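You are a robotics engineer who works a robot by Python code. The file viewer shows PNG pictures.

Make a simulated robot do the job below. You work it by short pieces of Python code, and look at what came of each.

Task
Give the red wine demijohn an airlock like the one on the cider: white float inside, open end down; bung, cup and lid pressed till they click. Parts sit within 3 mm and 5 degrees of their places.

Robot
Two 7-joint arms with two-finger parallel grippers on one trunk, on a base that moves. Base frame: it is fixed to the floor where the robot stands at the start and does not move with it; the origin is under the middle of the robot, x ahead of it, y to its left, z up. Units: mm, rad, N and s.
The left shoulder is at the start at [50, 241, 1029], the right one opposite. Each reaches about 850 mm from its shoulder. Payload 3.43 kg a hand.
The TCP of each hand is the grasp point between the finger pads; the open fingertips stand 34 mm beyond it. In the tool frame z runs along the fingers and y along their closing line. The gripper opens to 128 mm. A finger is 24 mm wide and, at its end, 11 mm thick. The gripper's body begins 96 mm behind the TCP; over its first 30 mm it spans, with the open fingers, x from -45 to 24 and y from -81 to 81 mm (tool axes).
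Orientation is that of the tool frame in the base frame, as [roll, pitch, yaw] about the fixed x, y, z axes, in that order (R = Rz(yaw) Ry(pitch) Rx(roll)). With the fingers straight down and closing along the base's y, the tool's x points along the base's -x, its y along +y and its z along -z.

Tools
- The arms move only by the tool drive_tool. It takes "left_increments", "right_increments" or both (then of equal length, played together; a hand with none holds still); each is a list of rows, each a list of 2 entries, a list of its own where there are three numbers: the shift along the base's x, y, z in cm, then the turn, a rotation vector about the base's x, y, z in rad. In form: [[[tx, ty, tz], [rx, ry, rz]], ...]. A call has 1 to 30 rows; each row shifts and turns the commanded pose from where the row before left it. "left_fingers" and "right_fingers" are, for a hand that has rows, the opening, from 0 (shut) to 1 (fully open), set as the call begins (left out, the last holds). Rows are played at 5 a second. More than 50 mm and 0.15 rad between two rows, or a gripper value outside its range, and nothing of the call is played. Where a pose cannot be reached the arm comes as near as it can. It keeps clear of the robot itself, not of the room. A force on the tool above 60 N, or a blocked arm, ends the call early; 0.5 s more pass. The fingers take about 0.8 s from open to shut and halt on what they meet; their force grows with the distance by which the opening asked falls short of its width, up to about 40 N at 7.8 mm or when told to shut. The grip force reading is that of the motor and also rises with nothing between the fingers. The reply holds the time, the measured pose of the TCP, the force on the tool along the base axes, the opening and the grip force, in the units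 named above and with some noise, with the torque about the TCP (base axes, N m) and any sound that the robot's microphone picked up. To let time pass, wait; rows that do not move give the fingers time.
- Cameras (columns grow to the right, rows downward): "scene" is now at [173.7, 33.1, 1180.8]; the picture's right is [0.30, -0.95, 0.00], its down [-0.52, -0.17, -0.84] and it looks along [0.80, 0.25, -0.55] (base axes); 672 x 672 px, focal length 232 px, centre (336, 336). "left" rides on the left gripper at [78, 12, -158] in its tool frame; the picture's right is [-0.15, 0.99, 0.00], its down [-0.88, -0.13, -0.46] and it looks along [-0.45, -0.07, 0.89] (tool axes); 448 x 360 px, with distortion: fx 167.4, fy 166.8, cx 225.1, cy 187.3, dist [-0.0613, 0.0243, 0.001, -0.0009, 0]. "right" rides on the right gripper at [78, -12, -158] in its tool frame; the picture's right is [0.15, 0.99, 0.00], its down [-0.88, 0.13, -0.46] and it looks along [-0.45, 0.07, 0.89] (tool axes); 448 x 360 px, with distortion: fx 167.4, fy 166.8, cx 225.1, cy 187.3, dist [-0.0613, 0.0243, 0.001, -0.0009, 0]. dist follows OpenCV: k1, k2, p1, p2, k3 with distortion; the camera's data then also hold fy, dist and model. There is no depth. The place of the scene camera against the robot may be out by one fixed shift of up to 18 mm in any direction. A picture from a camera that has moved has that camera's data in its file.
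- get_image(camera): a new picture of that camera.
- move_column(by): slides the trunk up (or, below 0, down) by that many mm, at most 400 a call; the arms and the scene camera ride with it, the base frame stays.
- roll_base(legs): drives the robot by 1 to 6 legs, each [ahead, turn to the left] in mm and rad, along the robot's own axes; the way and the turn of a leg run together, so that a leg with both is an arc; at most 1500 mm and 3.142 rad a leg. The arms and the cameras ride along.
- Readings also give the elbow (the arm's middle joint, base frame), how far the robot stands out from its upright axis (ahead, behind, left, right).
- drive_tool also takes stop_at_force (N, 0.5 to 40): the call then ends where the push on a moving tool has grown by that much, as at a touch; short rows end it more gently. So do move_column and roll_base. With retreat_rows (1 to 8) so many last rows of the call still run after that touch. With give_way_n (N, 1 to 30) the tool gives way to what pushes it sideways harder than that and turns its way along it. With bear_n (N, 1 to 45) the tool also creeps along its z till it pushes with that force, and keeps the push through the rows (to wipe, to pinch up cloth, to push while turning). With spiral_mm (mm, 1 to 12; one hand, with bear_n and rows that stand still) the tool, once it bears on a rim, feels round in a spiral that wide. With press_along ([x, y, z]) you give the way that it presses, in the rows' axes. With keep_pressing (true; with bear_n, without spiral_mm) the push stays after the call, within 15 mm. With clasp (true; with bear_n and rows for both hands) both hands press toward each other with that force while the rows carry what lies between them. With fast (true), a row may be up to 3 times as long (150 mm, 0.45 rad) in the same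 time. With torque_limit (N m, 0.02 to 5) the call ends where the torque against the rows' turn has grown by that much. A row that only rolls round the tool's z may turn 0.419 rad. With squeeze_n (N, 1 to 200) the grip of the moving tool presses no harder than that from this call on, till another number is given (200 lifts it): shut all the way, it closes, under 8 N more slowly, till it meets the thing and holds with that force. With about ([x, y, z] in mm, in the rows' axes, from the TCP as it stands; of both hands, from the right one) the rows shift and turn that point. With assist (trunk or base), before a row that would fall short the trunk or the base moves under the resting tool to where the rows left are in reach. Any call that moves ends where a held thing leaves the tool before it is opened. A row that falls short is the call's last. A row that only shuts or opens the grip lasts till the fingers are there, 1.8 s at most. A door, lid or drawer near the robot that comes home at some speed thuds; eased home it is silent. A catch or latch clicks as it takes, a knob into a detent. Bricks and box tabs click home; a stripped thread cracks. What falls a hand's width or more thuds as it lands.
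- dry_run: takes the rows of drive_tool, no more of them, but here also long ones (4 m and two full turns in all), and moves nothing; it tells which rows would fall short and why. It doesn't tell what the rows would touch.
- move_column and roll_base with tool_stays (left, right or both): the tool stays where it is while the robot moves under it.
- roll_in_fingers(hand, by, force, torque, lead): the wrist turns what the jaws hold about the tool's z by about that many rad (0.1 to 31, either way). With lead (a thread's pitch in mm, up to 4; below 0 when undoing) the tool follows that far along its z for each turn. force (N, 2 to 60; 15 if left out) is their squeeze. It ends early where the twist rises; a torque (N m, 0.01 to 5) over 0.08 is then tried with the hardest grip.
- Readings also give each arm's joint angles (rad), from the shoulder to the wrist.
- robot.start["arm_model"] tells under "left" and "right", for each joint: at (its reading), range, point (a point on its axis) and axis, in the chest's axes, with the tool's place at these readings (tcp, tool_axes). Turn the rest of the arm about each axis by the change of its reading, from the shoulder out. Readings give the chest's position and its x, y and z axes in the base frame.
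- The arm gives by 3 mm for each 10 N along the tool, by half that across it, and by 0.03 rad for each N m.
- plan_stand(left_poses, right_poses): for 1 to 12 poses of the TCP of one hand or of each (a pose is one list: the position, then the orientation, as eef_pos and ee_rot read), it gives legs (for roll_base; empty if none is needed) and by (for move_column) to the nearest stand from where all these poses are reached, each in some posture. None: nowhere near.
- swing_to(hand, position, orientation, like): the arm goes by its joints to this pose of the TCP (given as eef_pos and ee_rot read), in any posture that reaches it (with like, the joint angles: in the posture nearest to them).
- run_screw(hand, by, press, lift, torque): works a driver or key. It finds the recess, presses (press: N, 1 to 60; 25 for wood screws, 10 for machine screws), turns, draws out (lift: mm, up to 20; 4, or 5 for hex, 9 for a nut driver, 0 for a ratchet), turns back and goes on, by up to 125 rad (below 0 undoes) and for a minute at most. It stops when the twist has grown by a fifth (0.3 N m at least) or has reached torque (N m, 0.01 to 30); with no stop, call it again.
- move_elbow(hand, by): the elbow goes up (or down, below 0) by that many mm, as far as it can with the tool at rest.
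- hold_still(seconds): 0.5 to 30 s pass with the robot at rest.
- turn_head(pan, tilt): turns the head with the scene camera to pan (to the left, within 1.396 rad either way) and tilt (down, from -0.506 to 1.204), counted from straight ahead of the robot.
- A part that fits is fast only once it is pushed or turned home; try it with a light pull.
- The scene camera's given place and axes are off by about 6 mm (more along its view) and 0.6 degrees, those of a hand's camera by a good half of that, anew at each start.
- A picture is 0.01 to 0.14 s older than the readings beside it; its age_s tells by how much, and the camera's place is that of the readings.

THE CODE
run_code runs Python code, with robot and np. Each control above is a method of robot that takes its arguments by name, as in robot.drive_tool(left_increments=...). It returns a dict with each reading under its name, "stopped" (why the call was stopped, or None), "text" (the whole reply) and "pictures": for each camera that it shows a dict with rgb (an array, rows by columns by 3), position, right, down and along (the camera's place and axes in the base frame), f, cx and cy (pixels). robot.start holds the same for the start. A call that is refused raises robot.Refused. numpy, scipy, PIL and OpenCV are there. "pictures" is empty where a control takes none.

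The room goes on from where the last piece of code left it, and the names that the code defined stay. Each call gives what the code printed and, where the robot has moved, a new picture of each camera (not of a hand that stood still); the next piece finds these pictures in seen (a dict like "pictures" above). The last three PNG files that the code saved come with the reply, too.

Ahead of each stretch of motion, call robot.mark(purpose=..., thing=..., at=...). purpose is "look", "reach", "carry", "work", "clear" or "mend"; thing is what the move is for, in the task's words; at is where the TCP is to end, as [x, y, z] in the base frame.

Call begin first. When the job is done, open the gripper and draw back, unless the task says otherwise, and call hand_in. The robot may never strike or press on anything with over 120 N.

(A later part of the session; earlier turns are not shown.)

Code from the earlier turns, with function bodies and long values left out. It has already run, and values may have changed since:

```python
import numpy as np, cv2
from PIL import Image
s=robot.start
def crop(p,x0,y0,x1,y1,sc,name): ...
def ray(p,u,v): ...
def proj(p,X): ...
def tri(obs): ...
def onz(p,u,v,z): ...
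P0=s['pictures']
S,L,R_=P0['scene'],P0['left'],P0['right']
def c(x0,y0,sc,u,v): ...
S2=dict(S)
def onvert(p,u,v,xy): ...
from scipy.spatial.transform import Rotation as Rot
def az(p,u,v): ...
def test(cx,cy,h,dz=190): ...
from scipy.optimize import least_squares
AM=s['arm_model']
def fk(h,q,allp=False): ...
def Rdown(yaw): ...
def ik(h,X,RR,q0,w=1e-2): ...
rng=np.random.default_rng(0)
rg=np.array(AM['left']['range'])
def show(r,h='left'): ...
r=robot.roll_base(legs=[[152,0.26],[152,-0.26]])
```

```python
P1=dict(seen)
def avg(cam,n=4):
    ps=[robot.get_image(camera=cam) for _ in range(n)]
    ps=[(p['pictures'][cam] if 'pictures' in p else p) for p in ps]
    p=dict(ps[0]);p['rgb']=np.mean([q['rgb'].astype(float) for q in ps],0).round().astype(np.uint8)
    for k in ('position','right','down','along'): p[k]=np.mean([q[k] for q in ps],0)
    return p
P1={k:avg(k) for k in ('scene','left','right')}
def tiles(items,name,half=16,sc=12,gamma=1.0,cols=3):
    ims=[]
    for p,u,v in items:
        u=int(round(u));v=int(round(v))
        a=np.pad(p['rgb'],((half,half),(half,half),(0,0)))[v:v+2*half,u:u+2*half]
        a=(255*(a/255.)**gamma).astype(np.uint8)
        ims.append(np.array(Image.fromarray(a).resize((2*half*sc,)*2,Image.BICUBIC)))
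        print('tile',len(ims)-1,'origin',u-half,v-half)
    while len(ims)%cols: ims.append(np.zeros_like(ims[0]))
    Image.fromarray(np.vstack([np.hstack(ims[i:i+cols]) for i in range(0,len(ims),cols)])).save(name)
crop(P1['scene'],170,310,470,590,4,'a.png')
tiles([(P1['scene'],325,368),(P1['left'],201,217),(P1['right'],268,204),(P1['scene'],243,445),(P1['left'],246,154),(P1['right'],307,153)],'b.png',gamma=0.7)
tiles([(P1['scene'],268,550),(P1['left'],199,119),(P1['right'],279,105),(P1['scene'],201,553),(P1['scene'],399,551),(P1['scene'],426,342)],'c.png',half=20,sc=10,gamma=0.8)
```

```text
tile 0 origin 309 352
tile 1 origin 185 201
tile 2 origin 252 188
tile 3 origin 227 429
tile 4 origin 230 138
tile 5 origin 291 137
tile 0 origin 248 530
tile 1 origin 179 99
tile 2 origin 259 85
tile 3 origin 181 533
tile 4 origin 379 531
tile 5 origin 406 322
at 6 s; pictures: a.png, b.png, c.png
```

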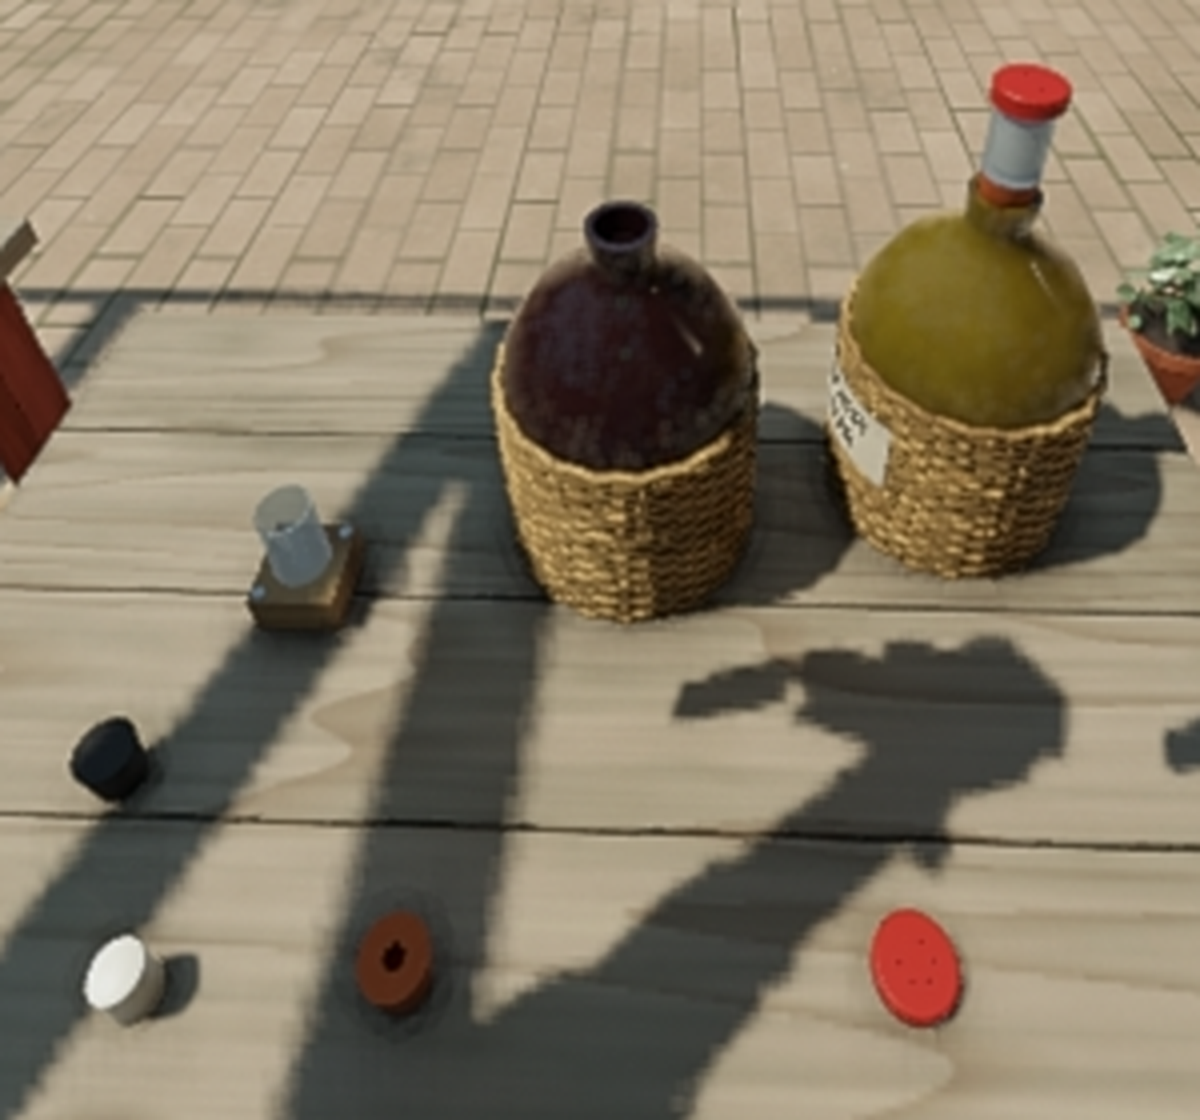

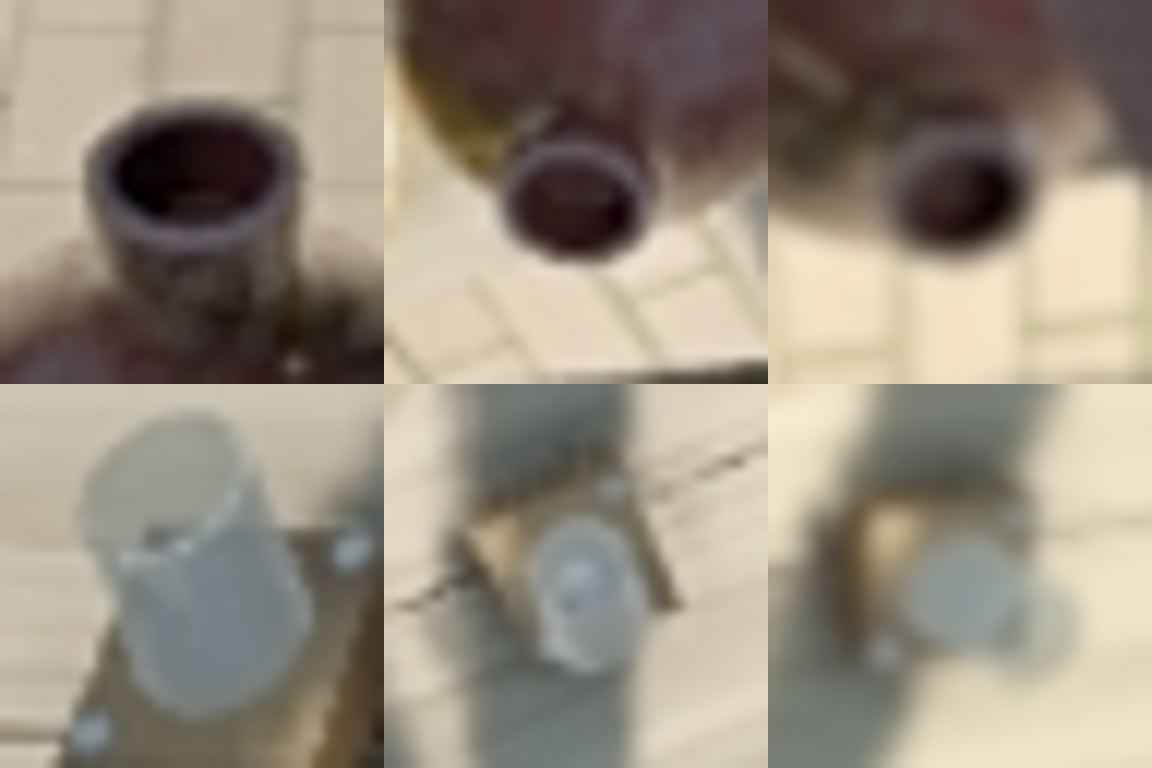

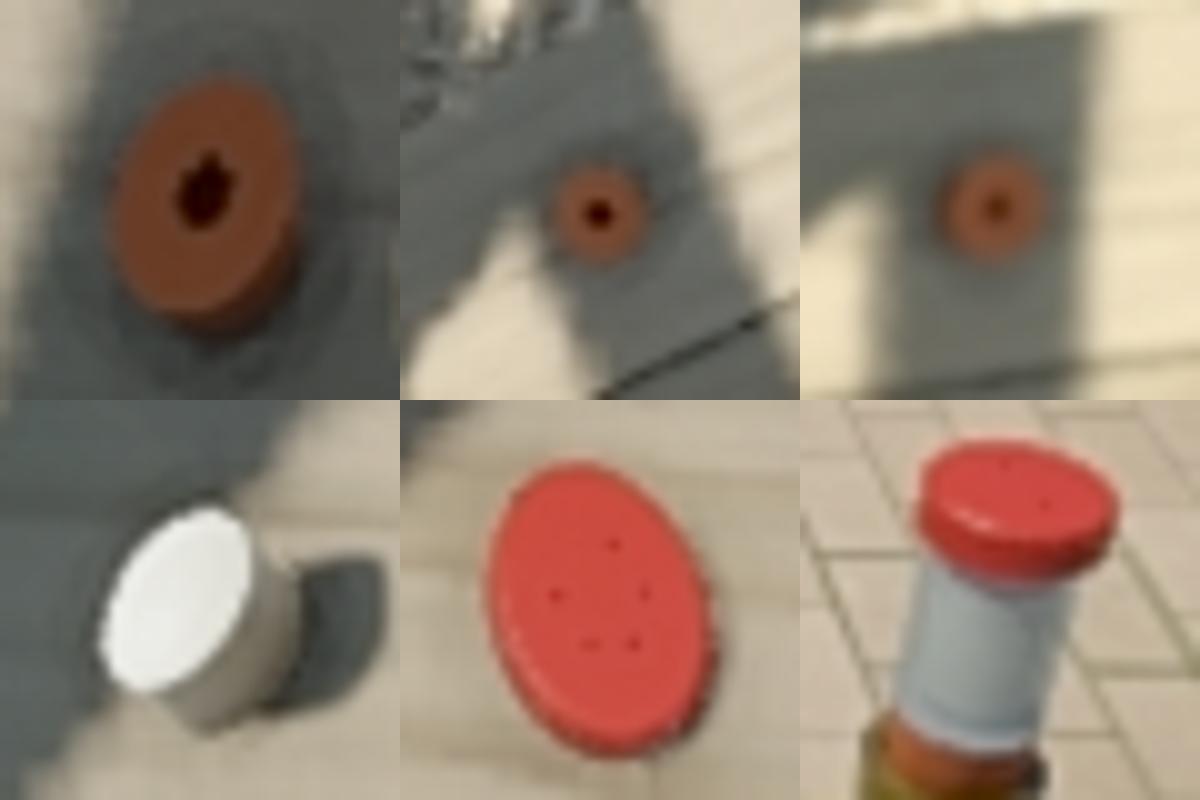

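```python
def blob(p,u,v,kind,half=12):
    u=int(round(u));v=int(round(v))
    a=p['rgb'][v-half:v+half,u-half:u+half].astype(float)
    big=cv2.resize(a,None,fx=8,fy=8,interpolation=cv2.INTER_CUBIC)
    sc=dict(red=big[...,0]-big[...,1],white=big[...,2],dark=-big[...,0])[kind]
    c0=sc[half*8-6:half*8+6,half*8-6:half*8+6].mean()
    bg=np.percentile(sc,50) if kind!='white' else np.percentile(sc,80)
    m=(sc>(c0+bg)/2).astype(np.uint8)
    n,lab=cv2.connectedComponents(m);m=lab==lab[half*8,half*8]
    yy,xx=np.nonzero(m)
    return (u-half+(xx.mean()+.5)/8-.5, v-half+(yy.mean()+.5)/8-.5)
views={'S0':('scene',P0['scene']),'L0':('left',P0['left']),'R0':('right',P0['right']),'S1':('scene',P1['scene']),'L1':('left',P1['left']),'R1':('right',P1['right'])}
OBS=[]
def add(n,vw,uv,sg=0.35): OBS.append((n,vw,np.array(uv,float),sg))
add('lid','S0',c(200,200,4,821,745));add('lid','L0',c(140,140,6,140,513));add('lid','R0',c(170,150,6,227,320))
add('lid','S1',c(379,531,10,197,203));add('lid','L1',blob(P1['left'],149,149,'red'));add('lid','R1',blob(P1['right'],211,118,'red'))
add('flo','S0',c(220,300,9,285,742));add('flo','L0',c(140,140,6,671,297));add('flo','R0',c(170,150,6,892,237))
add('flo','S1',c(181,533,10,177,200));add('flo','L1',blob(P1['left'],229,102,'white'));add('flo','R1',blob(P1['right'],315,98,'white'))
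add('bung','S0',c(220,300,9,765,726));add('bung','L0',c(140,140,6,469,392))
add('bung','S1',c(248,530,10,206,193));add('bung','L1',c(179,99,10,199,213));add('bung','R1',c(259,85,10,197,207))
add('neck','S1',c(309,352,12,194,173));add('neck','L1',c(185,201,12,192,203));add('neck','R1',c(252,188,12,192,191))
add('scrA','S1',c(227,429,12,90,349));add('scrA','L1',c(230,138,12,228,101));add('scrA','R1',c(291,137,12,246,130));add('scrA','S0',c(220,300,9,454,368))
add('scrB','S1',c(227,429,12,351,166));add('scrB','R1',c(291,137,12,117,269));add('scrB','S0',c(220,300,9,598,305))
add('cuptop','S1',c(227,429,12,163,103),.6);add('cuptop','L1',c(230,138,12,207,243),.6);add('cuptop','R1',c(291,137,12,262,245),.6);add('cuptop','S0',c(220,300,9,500,197),.6)
add('cidlid','S1',c(406,322,10,219,93));add('cidlid','S0',c(370,210,9,521,128))
add('tFL','S0',(153.5,406.5),.7);add('tFL','L0',c(140,140,6,1030,32),.7);add('tFL','S1',(65,594.5),.7);add('tFL','L1',(282.5,57),1);add('tFL','R0',(383,163),1)
def corr(vw,par,ex=None):
    cam,p=views[vw];q=dict(p);B=np.stack([p['right'],p['down'],p['along']],1)
    U,_,Vt=np.linalg.svd(B);B=U@Vt
    x=par[cam];B2=B@Rot.from_rotvec(x[3:6]).as_matrix()
    q['position']=np.array(p['position'])+B@x[:3]
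    q['right'],q['down'],q['along']=B2.T
    return q
def fixp(cam,p):
    views['_']=(cam,p);return corr('_',PAR)
PRI={'scene':np.r_[12,12,12,[0.011]*3],'left':np.r_[3,3,3.5,[0.006]*3],'right':np.r_[3,3,3.5,[0.006]*3]}
EXTRA=[]
def bundle(verbose=True):
    global PAR,PT
    names=sorted({o[0] for o in OBS});cams=['scene','left','right']
    X0=[tri([(views[vw][1],*uv) for n,vw,uv,sg in OBS if n==nm])[0] for nm in names]
    def un(x): return {c_:x[6*i:6*i+6]*PRI[c_] for i,c_ in enumerate(cams)},{n:x[18+3*i:21+3*i] for i,n in enumerate(names)}
    def f(x):
        par,pt=un(x);cv={vw:corr(vw,par) for vw in {o[1] for o in OBS}}
        r=[(proj(cv[vw],pt[n])[0]-uv)/sg for n,vw,uv,sg in OBS]
        return np.concatenate(r+[x[:18]]+[np.atleast_1d(e(par,pt)) for e in EXTRA])
    r=least_squares(f,np.r_[np.zeros(18),np.ravel(X0)],loss='soft_l1',f_scale=2)
    PAR,PT=un(r.x);C=np.linalg.inv(r.jac.T@r.jac);sd=np.sqrt(np.diag(C))
    for c_ in cams: print(c_,PAR[c_][:3].round(1),PAR[c_][3:].round(4))
    for i,n in enumerate(names): print(n,PT[n].round(1),sd[18+3*i:21+3*i].round(1))
    res=r.fun[:2*len(OBS)].reshape(-1,2)
    print('rms',res.std().round(2),[(o[0],o[1],(e*o[3]).round(1).tolist()) for o,e in zip(OBS,res) if np.abs(e).max()>2])
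bundle()
```

```text
scene [ 3.9 12.  -9.6] [ 0.0062 -0.0096  0.0024]
left [-1.6  0.6 -1.3] [-0.0039 -0.0052  0.0016]
right [2.1 0.6 1.8] [-0.0032  0.0009 -0.003 ]
bung [568.7 250.  739.4] [3.4 3.5 3. ]
cidlid [ 962.3    3.7 1079.3] [5.7 3.5 4. ]
cuptop [734.4 425.4 802.2] [3.9 4.1 4.3]
flo [520.1 383.2 738.7] [3.4 3.5 3. ]
lid [655.7  -7.9 712.7] [3.4 3.7 3.2]
neck [866.8 226.7 993.3] [3.5 3.4 3.5]
scrA [706.8 440.8 740.5] [3.7 3.9 3.7]
scrB [765.5 412.3 738. ] [3.8 4.1 4. ]
tFL [395.9 601.5 702.9] [3.7 4.3 4.4]
rms 0.55 []
at 6 s; pictures: none, as the robot has not moved
```

```python
st=r
CH=np.array(r['chest position'])
q0=np.array(r['left_joint angles'])
for like in ([0.56,0.89,-1.4,2.08,-2.43,1.35,-1.9],[0.2,1.2,-1.0,2.2,-2.3,1.2,-2.0],[1.0,0.9,-1.9,2.2,-2.3,1.1,-1.7]):
    q1,e=ik('left',np.array([569,250,880])-CH,Rdown(0),np.array(like))
    print(q1.round(2),round(e,2))
    for t in np.linspace(0,1,6):
        T,RR,pts=fk('left',q0+(q1-q0)*t,True);print('   ',(T+CH).round(),RR[:,2].round(2),(pts[3]+CH).round())
def rows_to(cur,wps): 
    out=[];cur=np.array(cur,float)
    for w in wps: out.append([((np.array(w)-cur)/10).tolist(),[0,0,0]]);cur=np.array(w,float)
    return out
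print(robot.dry_run(left_increments=rows_to(r['left_eef_pos'],[[600,330,1100],[569,250,880],[569,250,760],[700,230,1080],[867,227,1080]]))['text'])
```

```text
[ 0.8   1.04 -1.2   2.45 -2.05  1.65 -1.82] 0.0
    [ 600.  358. 1305.] [-0. -0. -1.] [ 364.  507. 1429.]
    [ 602.  449. 1207.] [-0.05  0.01 -1.  ] [ 344.  554. 1362.]
    [ 595.  473. 1091.] [-0.12  0.01 -0.99] [ 347.  582. 1284.]
    [590. 434. 985.] [-0.16  0.02 -0.99] [ 373.  588. 1208.]
    [585. 351. 913.] [-0.12  0.04 -0.99] [ 419.  572. 1145.]
    [569. 250. 880.] [ 0. -0. -1.] [ 477.  536. 1102.]
[ 0.58  0.97 -0.96  2.45 -2.11  1.77 -1.89] 0.0
    [ 600.  358. 1305.] [-0. -0. -1.] [ 364.  507. 1429.]
    [ 602.  447. 1206.] [-0.06  0.02 -1.  ] [ 351.  556. 1359.]
    [ 592.  474. 1090.] [-0.15  0.03 -0.99] [ 354.  583. 1279.]
    [585. 440. 985.] [-0.19  0.05 -0.98] [ 376.  587. 1197.]
    [580. 358. 911.] [-0.14  0.06 -0.99] [ 413.  567. 1124.]
    [569. 250. 880.] [ 0. -0. -1.] [ 460.  526. 1067.]
[ 1.29  1.06 -1.74  2.45 -1.98  1.42 -1.71] 0.0
    [ 600.  358. 1305.] [-0. -0. -1.] [ 364.  507. 1429.]
    [ 602.  453. 1207.] [-0.01 -0.03 -1.  ] [ 331.  555. 1360.]
    [ 601.  468. 1085.] [-0.06 -0.07 -1.  ] [ 334.  583. 1282.]
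    [604. 411. 981.] [-0.1  -0.08 -0.99] [ 373.  588. 1213.]
    [598. 322. 915.] [-0.08 -0.05 -1.  ] [ 437.  573. 1173.]
    [569. 250. 880.] [ 0. -0. -1.] [ 509.  540. 1169.]
left hand would fall short: row 3, 4, 5 (row 3: joint 1, 2 at its end (1 is at the shoulder); short by 80.0 mm and 0.0 rad; another posture of the arm reaches the last pose; with assist the robot looks for a place from which the rows are in reach)
at 6 s; pictures: scene
```

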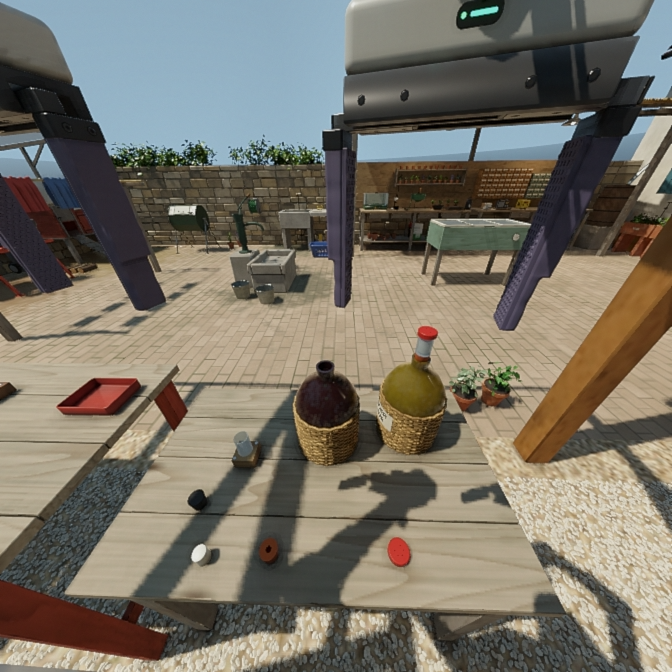

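```python
q1,e=ik('left',np.array([569,250,850])-CH,Rdown(0),np.array([1.0,1.0,-1.6,2.38,-2.1,1.45,-1.75]));print(q1.round(2),e)
robot.mark(purpose='reach',thing='bung',at=[569,250,760])
r=robot.swing_to(hand='left',position=[569,250,850],orientation=[np.pi,0,np.pi],like=q1.tolist());show(r)
P2={k:avg(k) for k in ('scene','left')}
Image.fromarray(P2['left']['rgb']).resize((1344,1080),Image.BICUBIC).save('a.png')
```

```text
[ 1.03  1.05 -1.57  2.4  -2.1   1.45 -1.76] 4.233454439123164e-08
{'stopped': None, 'time_s': 9.9, 'left_eef_pos': [569.9, 251.4, 850.4], 'left_ee_rot': [-3.14, 0.001, -3.14], 'left_ft_force': [0.3, -0.6, -1.0], 'left_ft_torque': [-0.01, -0.03, -0.01], 'left_grip_width': 127.9, 'left_grasp_force': 0.1, 'left_joint angles': [0.998, 1.054, -1.541, 2.396, -2.107, 1.463, -1.773], 'left_elbow': [492.7, 537.5, 1127.8], 'chest position': [298.1, 38.3, 1220.2], 'robot x, y, heading': [296.6, 38.3, -0.001]}
at 10 s; pictures: scene, left, a.png
```

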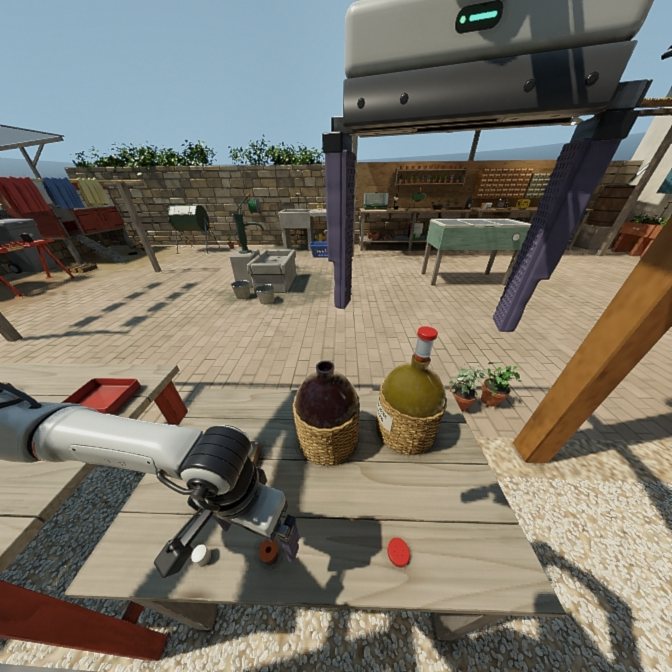

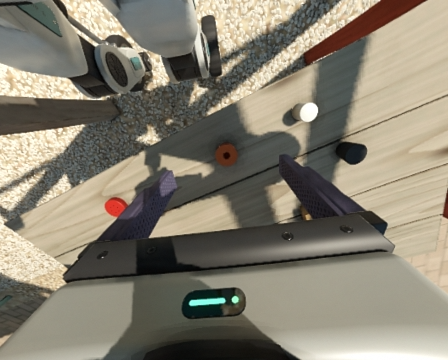

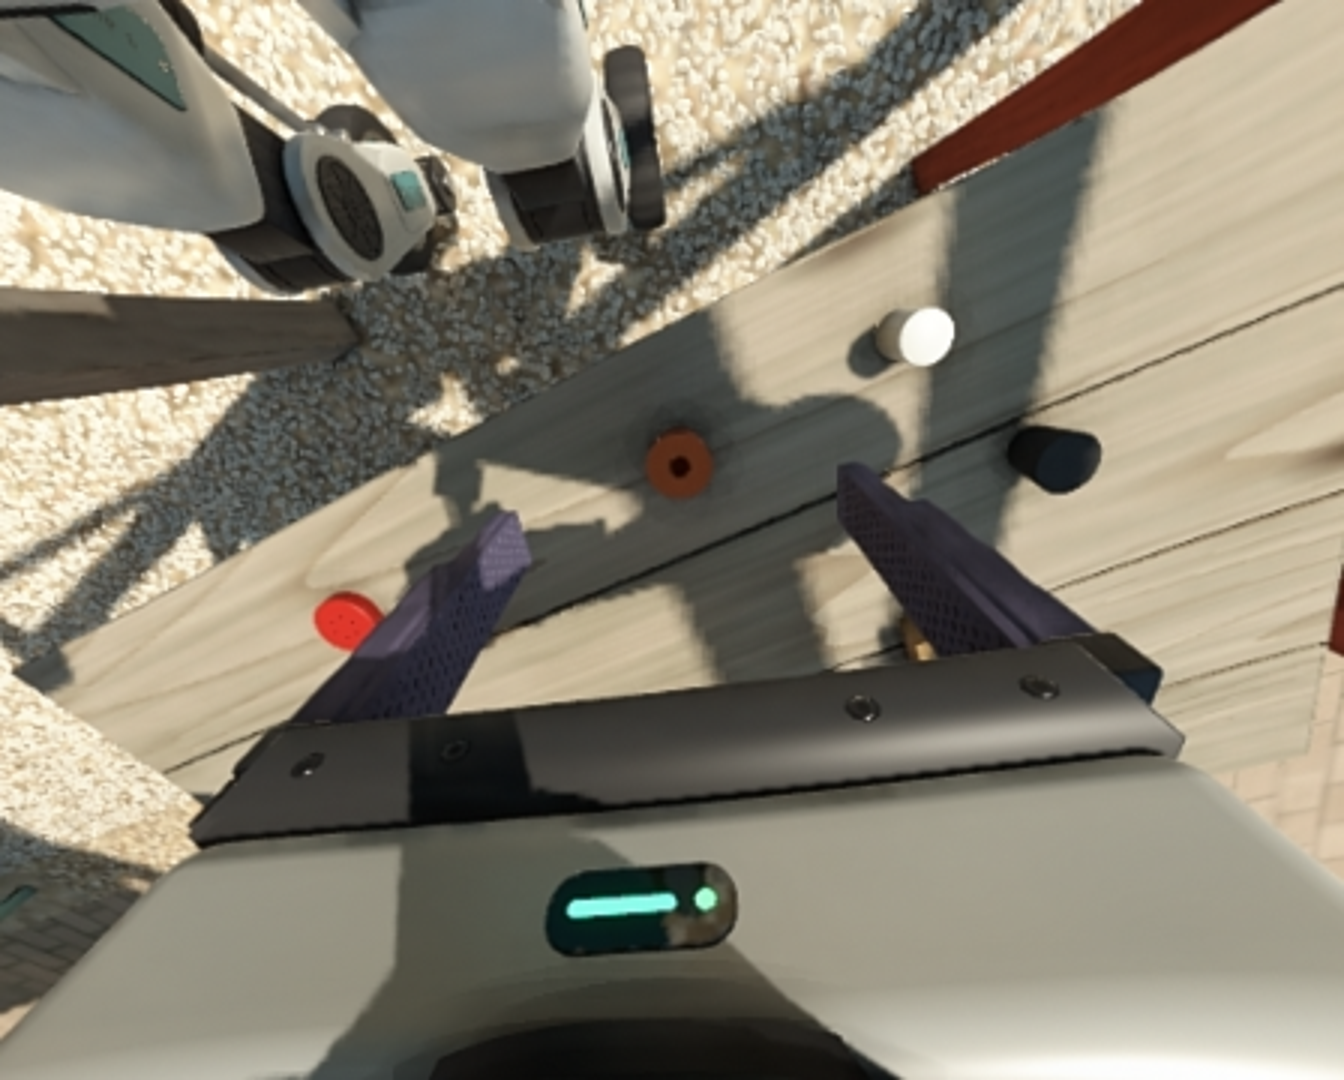

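```python
views['L2']=('left',P2['left'])
tiles([(P2['left'],226,155),(P2['left'],306,112),(P2['left'],116,206),(P2['left'],168,182),(P2['left'],287,164),(P2['left'],351,152)],'a.png',half=18,sc=12,gamma=0.7)
def tool2w(r,h,X):
    return np.array(r[h+'_eef_pos'])+Rot.from_euler('xyz',r[h+'_ee_rot']).apply(X)
r2=r
for X in ([12,64,34],[-12,64,34],[12,-64,34],[-12,-64,34],[0,0,34],[0,0,0]):
    print(X,proj(P2['left'],tool2w(r,'left',X)).round(1),proj(fixp('left',P2['left']),tool2w(r,'left',X)).round(1))
```

```text
tile 0 origin 208 137
tile 1 origin 288 94
tile 2 origin 98 188
tile 3 origin 150 164
tile 4 origin 269 146
tile 5 origin 333 134
[12, 64, 34] [[276.6 158. ]] [[278.6 156.9]]
[-12, 64, 34] [[276.9 176.2]] [[278.8 175.1]]
[12, -64, 34] [[172.5 172.8]] [[175.  171.9]]
[-12, -64, 34] [[177.8 189.7]] [[180.2 188.6]]
[0, 0, 34] [[225.  174.5]] [[227.2 173.4]]
[0, 0, 0] [[225.  186.9]] [[227.4 185.6]]
at 10 s; pictures: a.png
```

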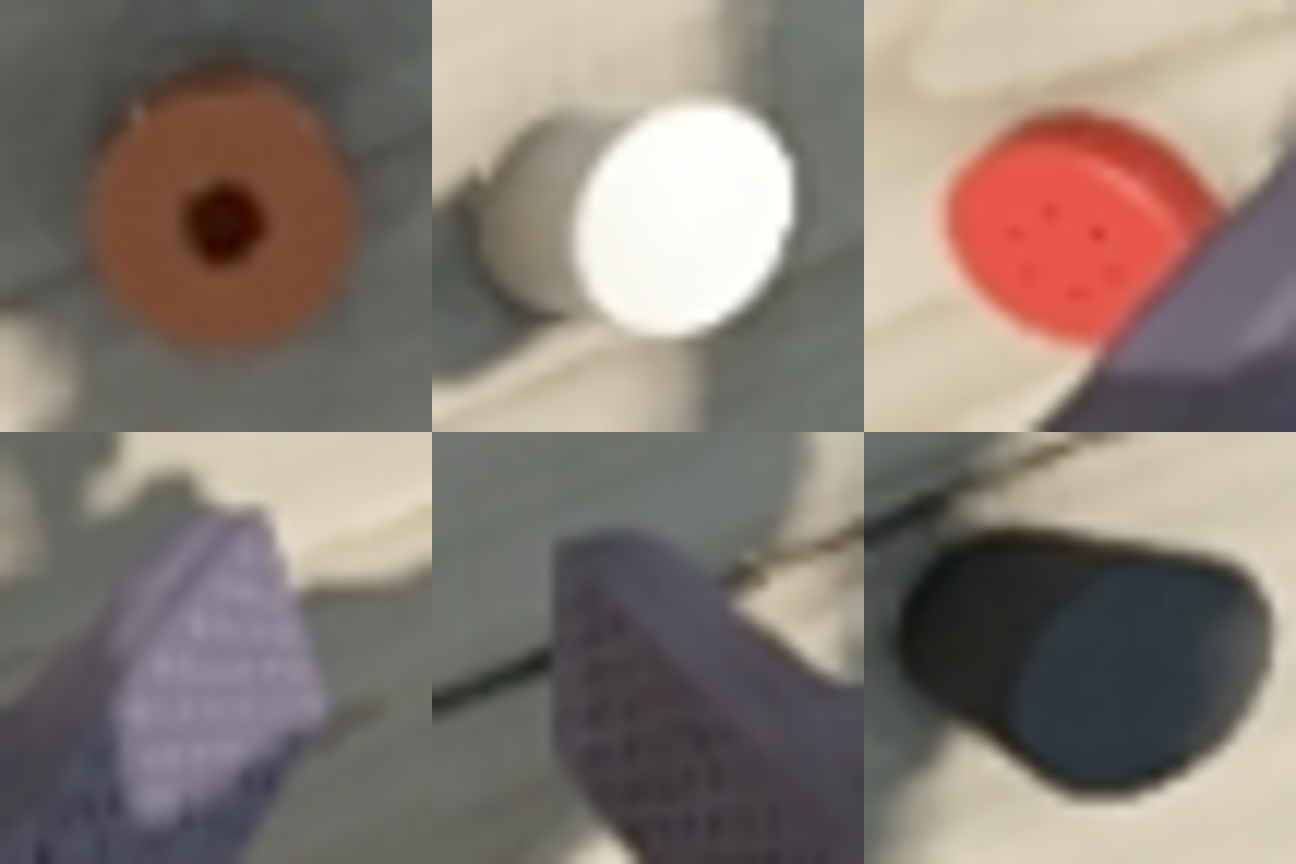

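```python
add('bung','L2',c(208,137,12,223,222),.25);add('flo','L2',c(288,94,12,685-432,219),.25);add('lid','L2',c(98,188,12,1064-864,252),.3)
TIP={(1,-1):(171.6,170.0),(-1,-1):(176.8,186.8),(1,1):(278.6,154.5),(-1,1):(278.6,172.2)}
def tipres(par,pt):
    p=corr('L2',par);out=[]
    def rr(g,Lz): return np.concatenate([(proj(p,tool2w(r2,'left',[11.7*a,g*b,Lz]))[0]-np.array(uv))/0.4 for (a,b),uv in TIP.items()])
    r0=rr(64,34);J=np.stack([rr(65.5,34)-r0,rr(64,35)-r0],1)
    A=np.vstack([J,np.eye(2)]);b=np.r_[r0,0,0];x=np.linalg.lstsq(A,-b,rcond=None)[0]
    tipres.x=x
    return A@x+b
EXTRA[:]=[tipres]
bundle();print(tipres.x,tipres(PAR,PT).round(1))
def circ(X,rad,n=60,ax=None):
    t=np.linspace(0,2*np.pi,n,endpoint=False);return np.array(X)+rad*np.stack([np.cos(t),np.sin(t),0*t],1)
def overlay(p,u,v,curves,half=20,sc=12,gamma=0.8):
    u=int(round(u));v=int(round(v))
    a=np.pad(p['rgb'],((half,half),(half,half),(0,0)))[v:v+2*half,u:u+2*half]
    a=(255*(a/255.)**gamma).astype(np.uint8)
    im=np.array(Image.fromarray(a).resize((2*half*sc,)*2,Image.BICUBIC))
    cols=[(0,255,0),(0,200,255),(255,255,0),(255,0,255),(255,128,0)]
    for i,C in enumerate(curves):
        for x,y in (proj(p,C)-[u-half,v-half]+.5)*sc: cv2.circle(im,(int(round(x)),int(round(y))),1,cols[i%5],-1)
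    return im
def grid(ims,name,cols=3):
    ims=list(ims)
    while len(ims)%cols: ims.append(np.zeros_like(ims[0]))
    Image.fromarray(np.vstack([np.hstack(ims[i:i+cols]) for i in range(0,len(ims),cols)])).save(name)
ims=[]
for n,r1,r2_,h in (('bung',18,15,36),('flo',15,15,36),('lid',23.5,23.5,11)):
    for vw in ('L2','S0','S1'):
        p=corr(vw,PAR);uv=proj(p,PT[n])[0]
        ims.append(overlay(p,*uv,[circ(PT[n],r1,30),circ(PT[n]-[0,0,h],r2_,30)],half=18,sc=11))
grid(ims,'a.png')
```

```text
scene [ 1.5  9.3 -7.1] [ 0.0063 -0.0065  0.0007]
left [0.9 3.  0.8] [-0.005  -0.0063  0.0027]
right [3.2 2.2 2.2] [-0.0061 -0.0002 -0.0022]
bung [572.5 251.8 739.1] [1.  0.5 2.4]
cidlid [ 964.8    5.4 1081.1] [4.8 1.4 3.4]
cuptop [738.3 426.6 802.5] [2.1 2.1 3.9]
flo [524.1 384.6 738.7] [1.  0.9 2.5]
lid [658.7  -6.7 715.1] [1.2 0.9 2.3]
neck [870.  228.1 994.1] [2.1 1.  2.9]
scrA [710.9 442.  740.6] [1.5 1.4 3.2]
scrB [769.5 413.4 738.2] [1.9 1.8 3.6]
tFL [400.2 603.1 702.3] [1.5 2.7 3.9]
rms 0.59 []
[0.99434274 0.00501731] [-0.   0.3  0.3 -0.4 -0.3 -0.3  0.3  0.6  1.   0. ]
at 10 s; pictures: a.png
```

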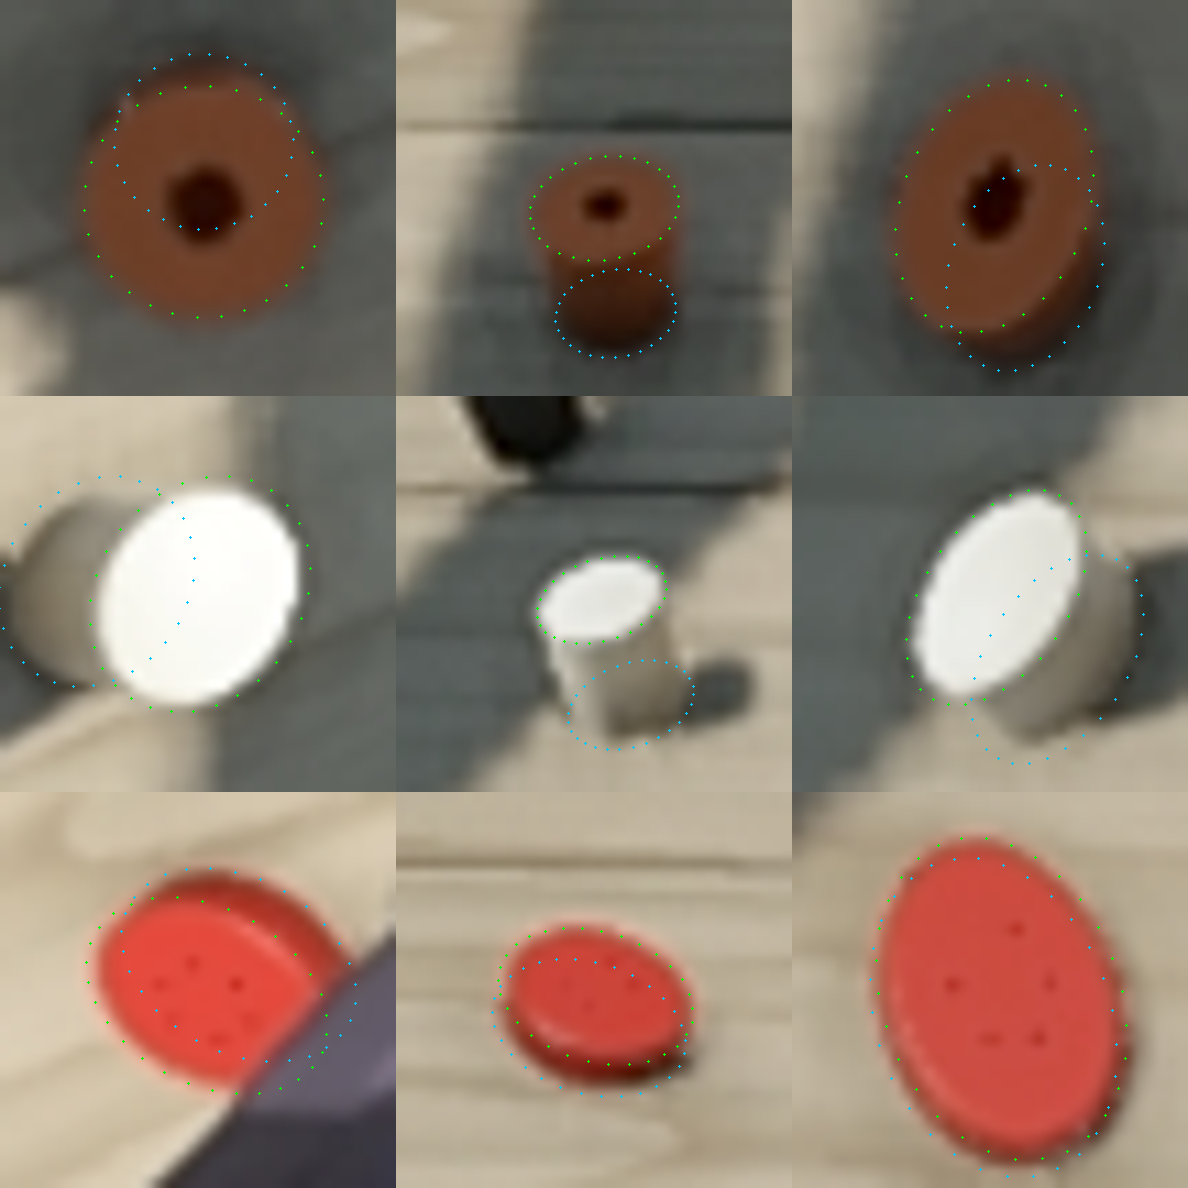

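```python
ims=[]
Cl=PT['cidlid']
for vw in ('S0','S1'):
    p=corr(vw,PAR);uv=proj(p,Cl-[0,0,50])[0]
    ims.append(overlay(p,*uv,[circ(Cl,23,30),circ(Cl-[0,0,11],23,30),circ(Cl-[0,0,66],20,30),circ(Cl-[0,0,86],23,30)],half=28,sc=11))
p=corr('S1',PAR);ims.append(overlay(p,*proj(p,PT['neck'])[0],[circ(PT['neck'],23,40),circ(PT['neck'],17,40)],half=14,sc=22))
p=corr('S0',PAR);ims.append(overlay(p,*proj(p,PT['cuptop']-[0,0,40])[0],[circ(PT['cuptop'],20,40),circ(PT['cuptop']-[0,0,62],20,40)],half=22,sc=14))
grid(ims,'a.png',2)
```

```text
at 10 s; pictures: a.png
```

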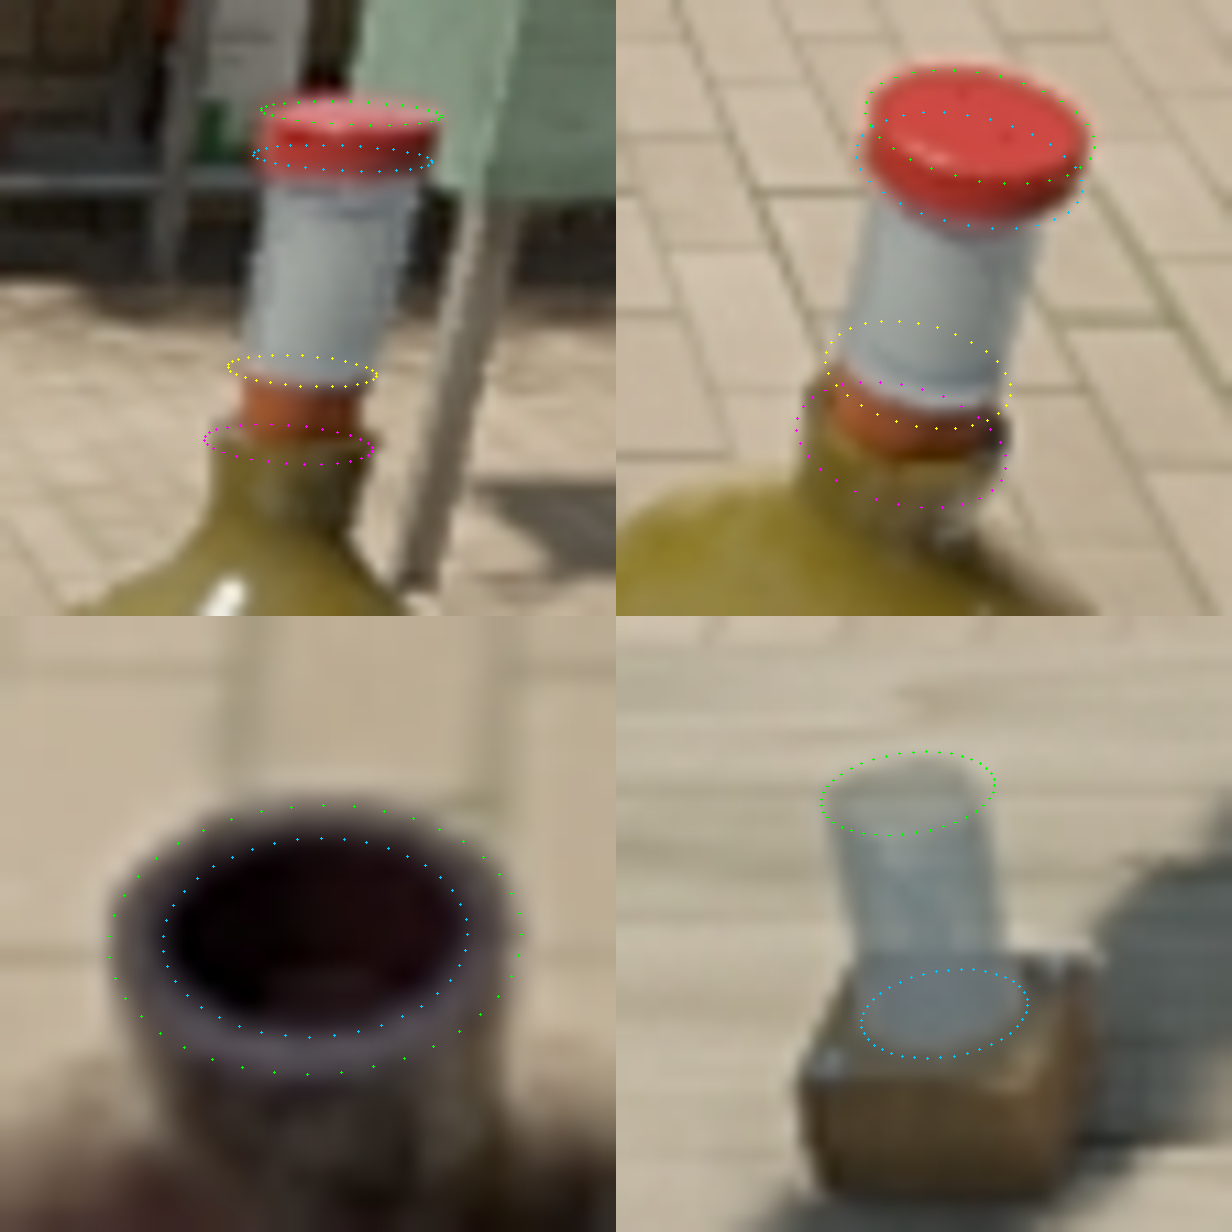

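```python
from scipy.interpolate import PchipInterpolator
def path_rows(cur,wps,step=35,rot=None,nmin=2):
    P=np.array([cur]+list(wps),float)
    d=np.r_[0,np.cumsum(np.linalg.norm(np.diff(P,axis=0),axis=1))]
    if len(P)>2:
        f=PchipInterpolator(d,P);dense=f(np.linspace(0,d[-1],400))
    else: dense=np.linspace(P[0],P[1],400)
    a=np.r_[0,np.cumsum(np.linalg.norm(np.diff(dense,axis=0),axis=1))]
    n=max(nmin,int(np.ceil(a[-1]/step))+1)
    while True:
        w=np.minimum(1,np.minimum(np.arange(n)+.8,n-np.arange(n)-.4)/2);u=np.r_[0,np.cumsum(w)]/w.sum()
        if np.diff(u).max()*a[-1]<=min(48,step*1.25) and (rot is None or np.diff(u).max()*np.linalg.norm(rot)<0.14): break
        n+=1
    Q=np.stack([np.interp(u*a[-1],a,dense[:,i]) for i in range(3)],1)
    rv=np.zeros(3) if rot is None else np.array(rot)
    return [[((Q[i+1]-Q[i])/10).tolist(),(rv*(u[i+1]-u[i])).tolist()] for i in range(n)]
def go(wps,fingers=None,step=35,rot=None,dry=False,**kw):
    global r
    rows=path_rows(r['left_eef_pos'],wps,step,rot)
    if dry: print(len(rows),robot.dry_run(left_increments=rows)['text']);return
    if fingers is not None: kw['left_fingers']=fingers
    r=robot.drive_tool(left_increments=rows,**kw);show(r)
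    extra=[l for l in r['text'].split('\n') if l.split(':')[0] not in s]
    if extra: print(extra)
    return r
robot.mark(purpose='reach',thing='bung',at=[572.5,251.8,761.5])
go([[572.3,251.8,800],[572.5,251.8,761.5]],fingers=0.48,step=22)
P3={k:avg(k) for k in ('left',)};r3=r
views['L3']=('left',P3['left']);p=corr('L3',PAR)
grid([overlay(p,*proj(p,PT['bung'])[0],[circ(PT['bung'],18.5,40),circ(PT['bung'],5,20),circ(PT['bung']-[0,0,34],15,40),tool2w(r,'left',[[a*12,b*r['left_grip_width']/2,34] for a in (1,-1) for b in (1,-1)])],half=45,sc=12)],'a.png',1);print(proj(p,PT['bung']))
```

```text
{'stopped': None, 'time_s': 11.5, 'left_eef_pos': [572.5, 250.6, 760.7], 'left_ee_rot': [-3.14, -0.002, -3.141], 'left_ft_force': [-0.6, -0.8, -0.5], 'left_ft_torque': [0.02, 0.0, 0.0], 'left_grip_width': 61.2, 'left_grasp_force': 0.0, 'left_joint angles': [0.846, 0.974, -1.634, 2.182, -2.302, 1.293, -1.812], 'left_elbow': [493.0, 526.1, 1090.0], 'chest position': [298.1, 38.2, 1220.2], 'robot x, y, heading': [296.6, 38.3, -0.001]}
["left joints allow a turn about the tool's z of: [1.571, -5.585]"]
[[226.60630503 173.97978683]]
at 12 s; pictures: scene, left, a.png
```

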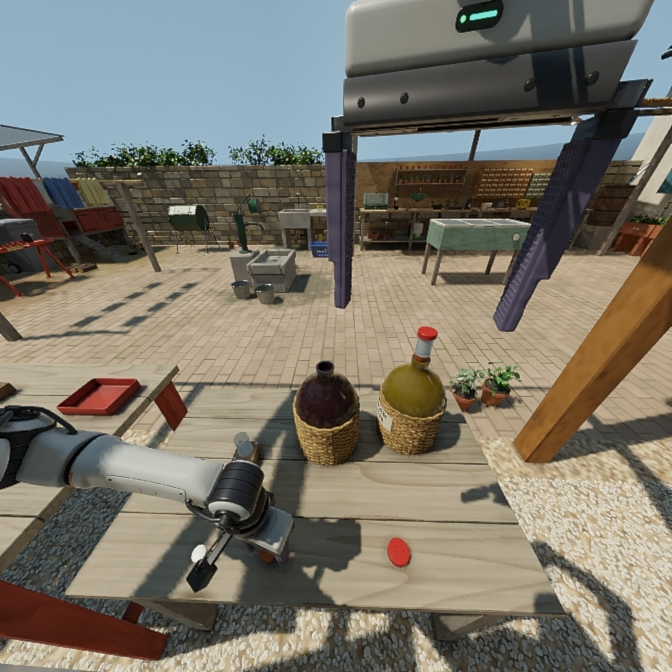

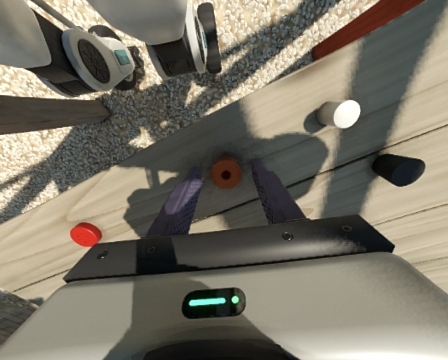

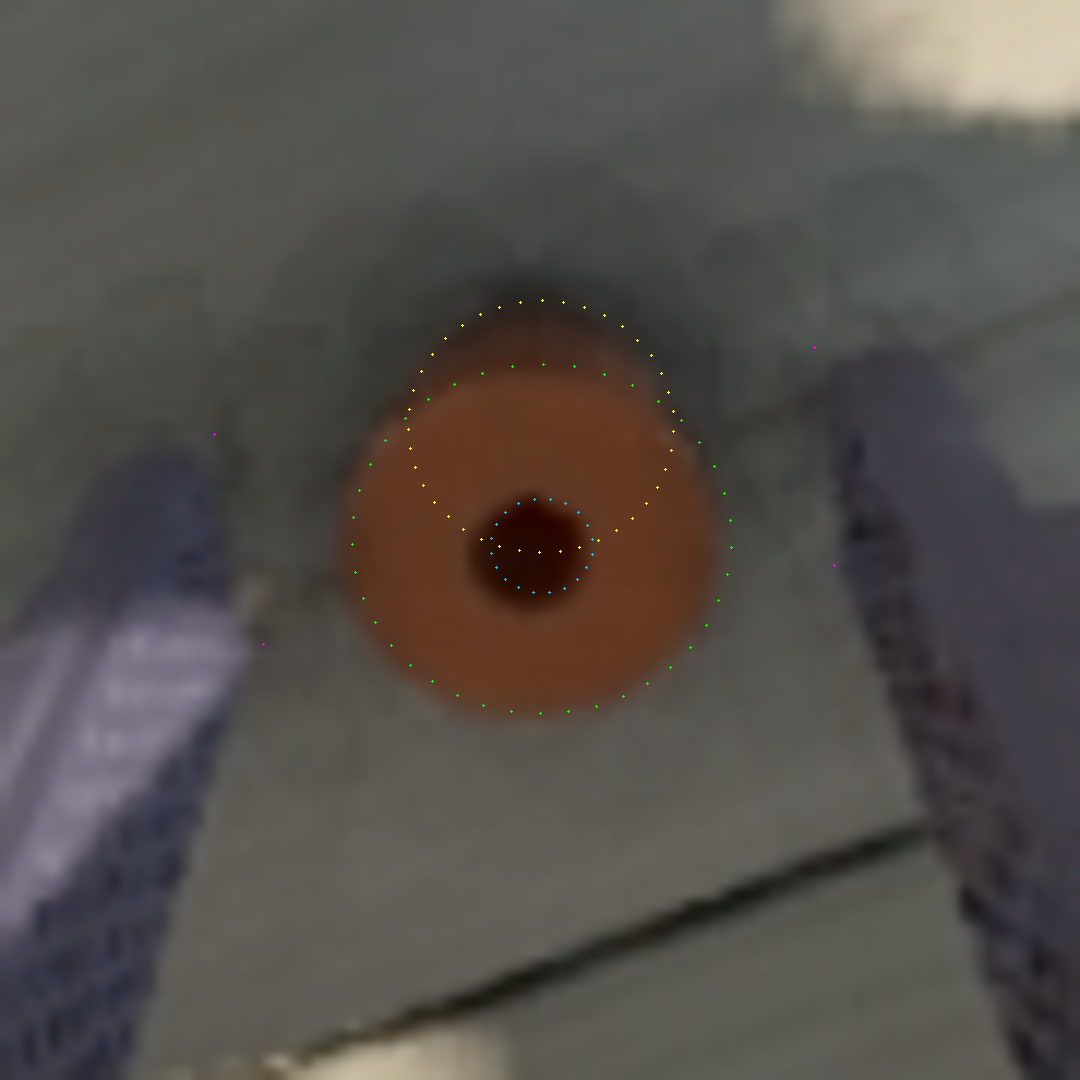

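```python
add('bung','L3',c(182,129,12,530,553),.25);add('flo','L3',blob(P3['left'],346,114,'white',20),.3)
tiles([(P3['left'],86,235),(P3['left'],342,114)],'a.png',half=24,sc=12,cols=2)
bundle()
```

```text
tile 0 origin 62 211
tile 1 origin 318 90
scene [ 4.   8.8 -8.8] [ 0.0068 -0.0099  0.0024]
left [1.3 3.1 1.4] [-0.0039 -0.0084  0.0028]
right [2.1 2.3 0.8] [-0.0055  0.0015 -0.0029]
bung [571.7 251.1 741.7] [1.  0.4 2.4]
cidlid [ 964.4    4.6 1081.9] [4.8 1.4 3.4]
cuptop [736.6 425.8 805.2] [2.2 2.1 3.9]
flo [522.2 383.3 742.1] [1.1 0.9 2.3]
lid [658.3  -6.9 715.3] [1.2 0.9 2.3]
neck [869.  227.6 995.4] [2.1 1.  2.9]
scrA [709.2 441.2 743.5] [1.5 1.4 3.1]
scrB [768.  413.2 740.6] [1.9 1.8 3.6]
tFL [398.5 601.3 706. ] [1.5 2.6 3.9]
rms 1.12 [('bung', 'L2', [-0.5, 0.2]), ('flo', 'L2', [0.5, -1.2]), ('flo', 'L3', [-0.3, 1.8])]
at 12 s; pictures: a.png
```

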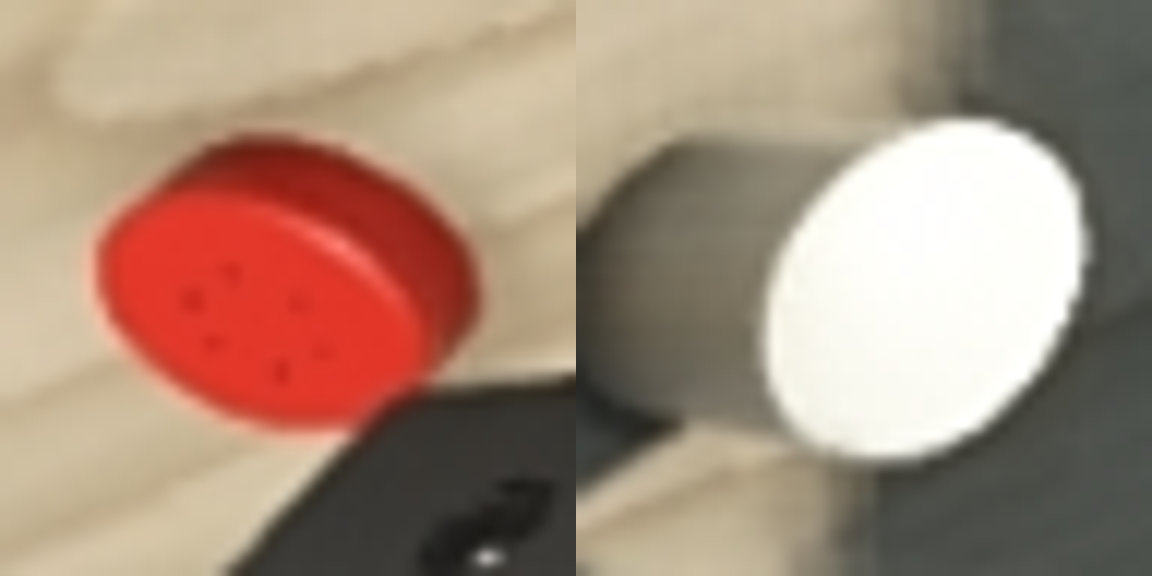

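```python
OBS[:]=[o for o in OBS if not(o[0]=='flo' and o[1]=='L3')]
add('flo','L3',c(318,90,12,348,290),.3);add('lid','L3',c(62,211,12,256.5,323.3),.25)
print([(o[0],o[1],o[2].round(1)) for o in OBS if o[1] in('L1','R1') and o[0] in('flo','lid')])
bundle()
```

```text
[('lid', 'L1', array([148.8, 148.8])), ('lid', 'R1', array([210.4, 117.4])), ('flo', 'L1', array([229.1, 101.6])), ('flo', 'R1', array([314.7,  98. ]))]
scene [ 0.9  8.8 -7. ] [ 0.006  -0.0047 -0.0009]
left [1.4 2.7 0.8] [-0.0065 -0.0089  0.0038]
right [3.4 2.2 2.4] [-0.0064 -0.0016 -0.0025]
bung [572.8 250.9 739.5] [1.  0.4 2.4]
cidlid [ 964.8    5.2 1081.8] [4.8 1.3 3.4]
cuptop [738.7 425.7 802.3] [2.1 2.1 3.9]
flo [524.7 384.2 737.3] [0.9 0.8 2.4]
lid [658.7  -7.3 716.9] [1.1 0.8 2.2]
neck [869.6 227.2 995. ] [2.  1.  2.9]
scrA [711.4 441.1 740.3] [1.5 1.4 3.1]
scrB [770.  412.5 738. ] [1.9 1.8 3.6]
tFL [401.  602.3 701.4] [1.4 2.7 3.9]
rms 0.76 [('bung', 'L2', [-0.5, 0.3]), ('lid', 'L3', [0.1, -0.5])]
at 12 s; pictures: none, as the robot has not moved
```

```python
Z=[[0,0,0],[0,0,0]]
r=robot.drive_tool(left_increments=[Z],left_fingers=0.0);show(r)
go([[574,250.5,800],[620,246,920],[740,236,1060],[869.6,227.2,1115]],dry=True,step=38)
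go([[574,250.5,800],[620,246,920],[740,236,1060],[869.6,227.2,1115],[869.6,227.2,1030]],dry=True,step=38)
p=fixp('left',avg('left'))
grid([overlay(p,*proj(p,PT['bung'])[0],[circ(PT['bung'],18.5,40),circ(PT['bung'],5,20),circ(PT['bung']-[0,0,34],15,40)],half=35,sc=12)],'a.png',1)
```

```text
{'stopped': None, 'time_s': 12.5, 'left_eef_pos': [572.5, 250.7, 760.5], 'left_ee_rot': [-3.14, -0.002, -3.141], 'left_ft_force': [-0.2, 0.1, -0.1], 'left_ft_torque': [0.0, -0.02, 0.01], 'left_grip_width': 34.6, 'left_grasp_force': 39.8, 'left_joint angles': [0.845, 0.974, -1.634, 2.182, -2.304, 1.293, -1.813], 'left_elbow': [493.0, 526.1, 1090.0], 'chest position': [298.1, 38.2, 1220.2], 'robot x, y, heading': [296.6, 38.3, -0.001]}
15 every row is in reach
17 every row is in reach
at 13 s; pictures: scene, left, a.png
```

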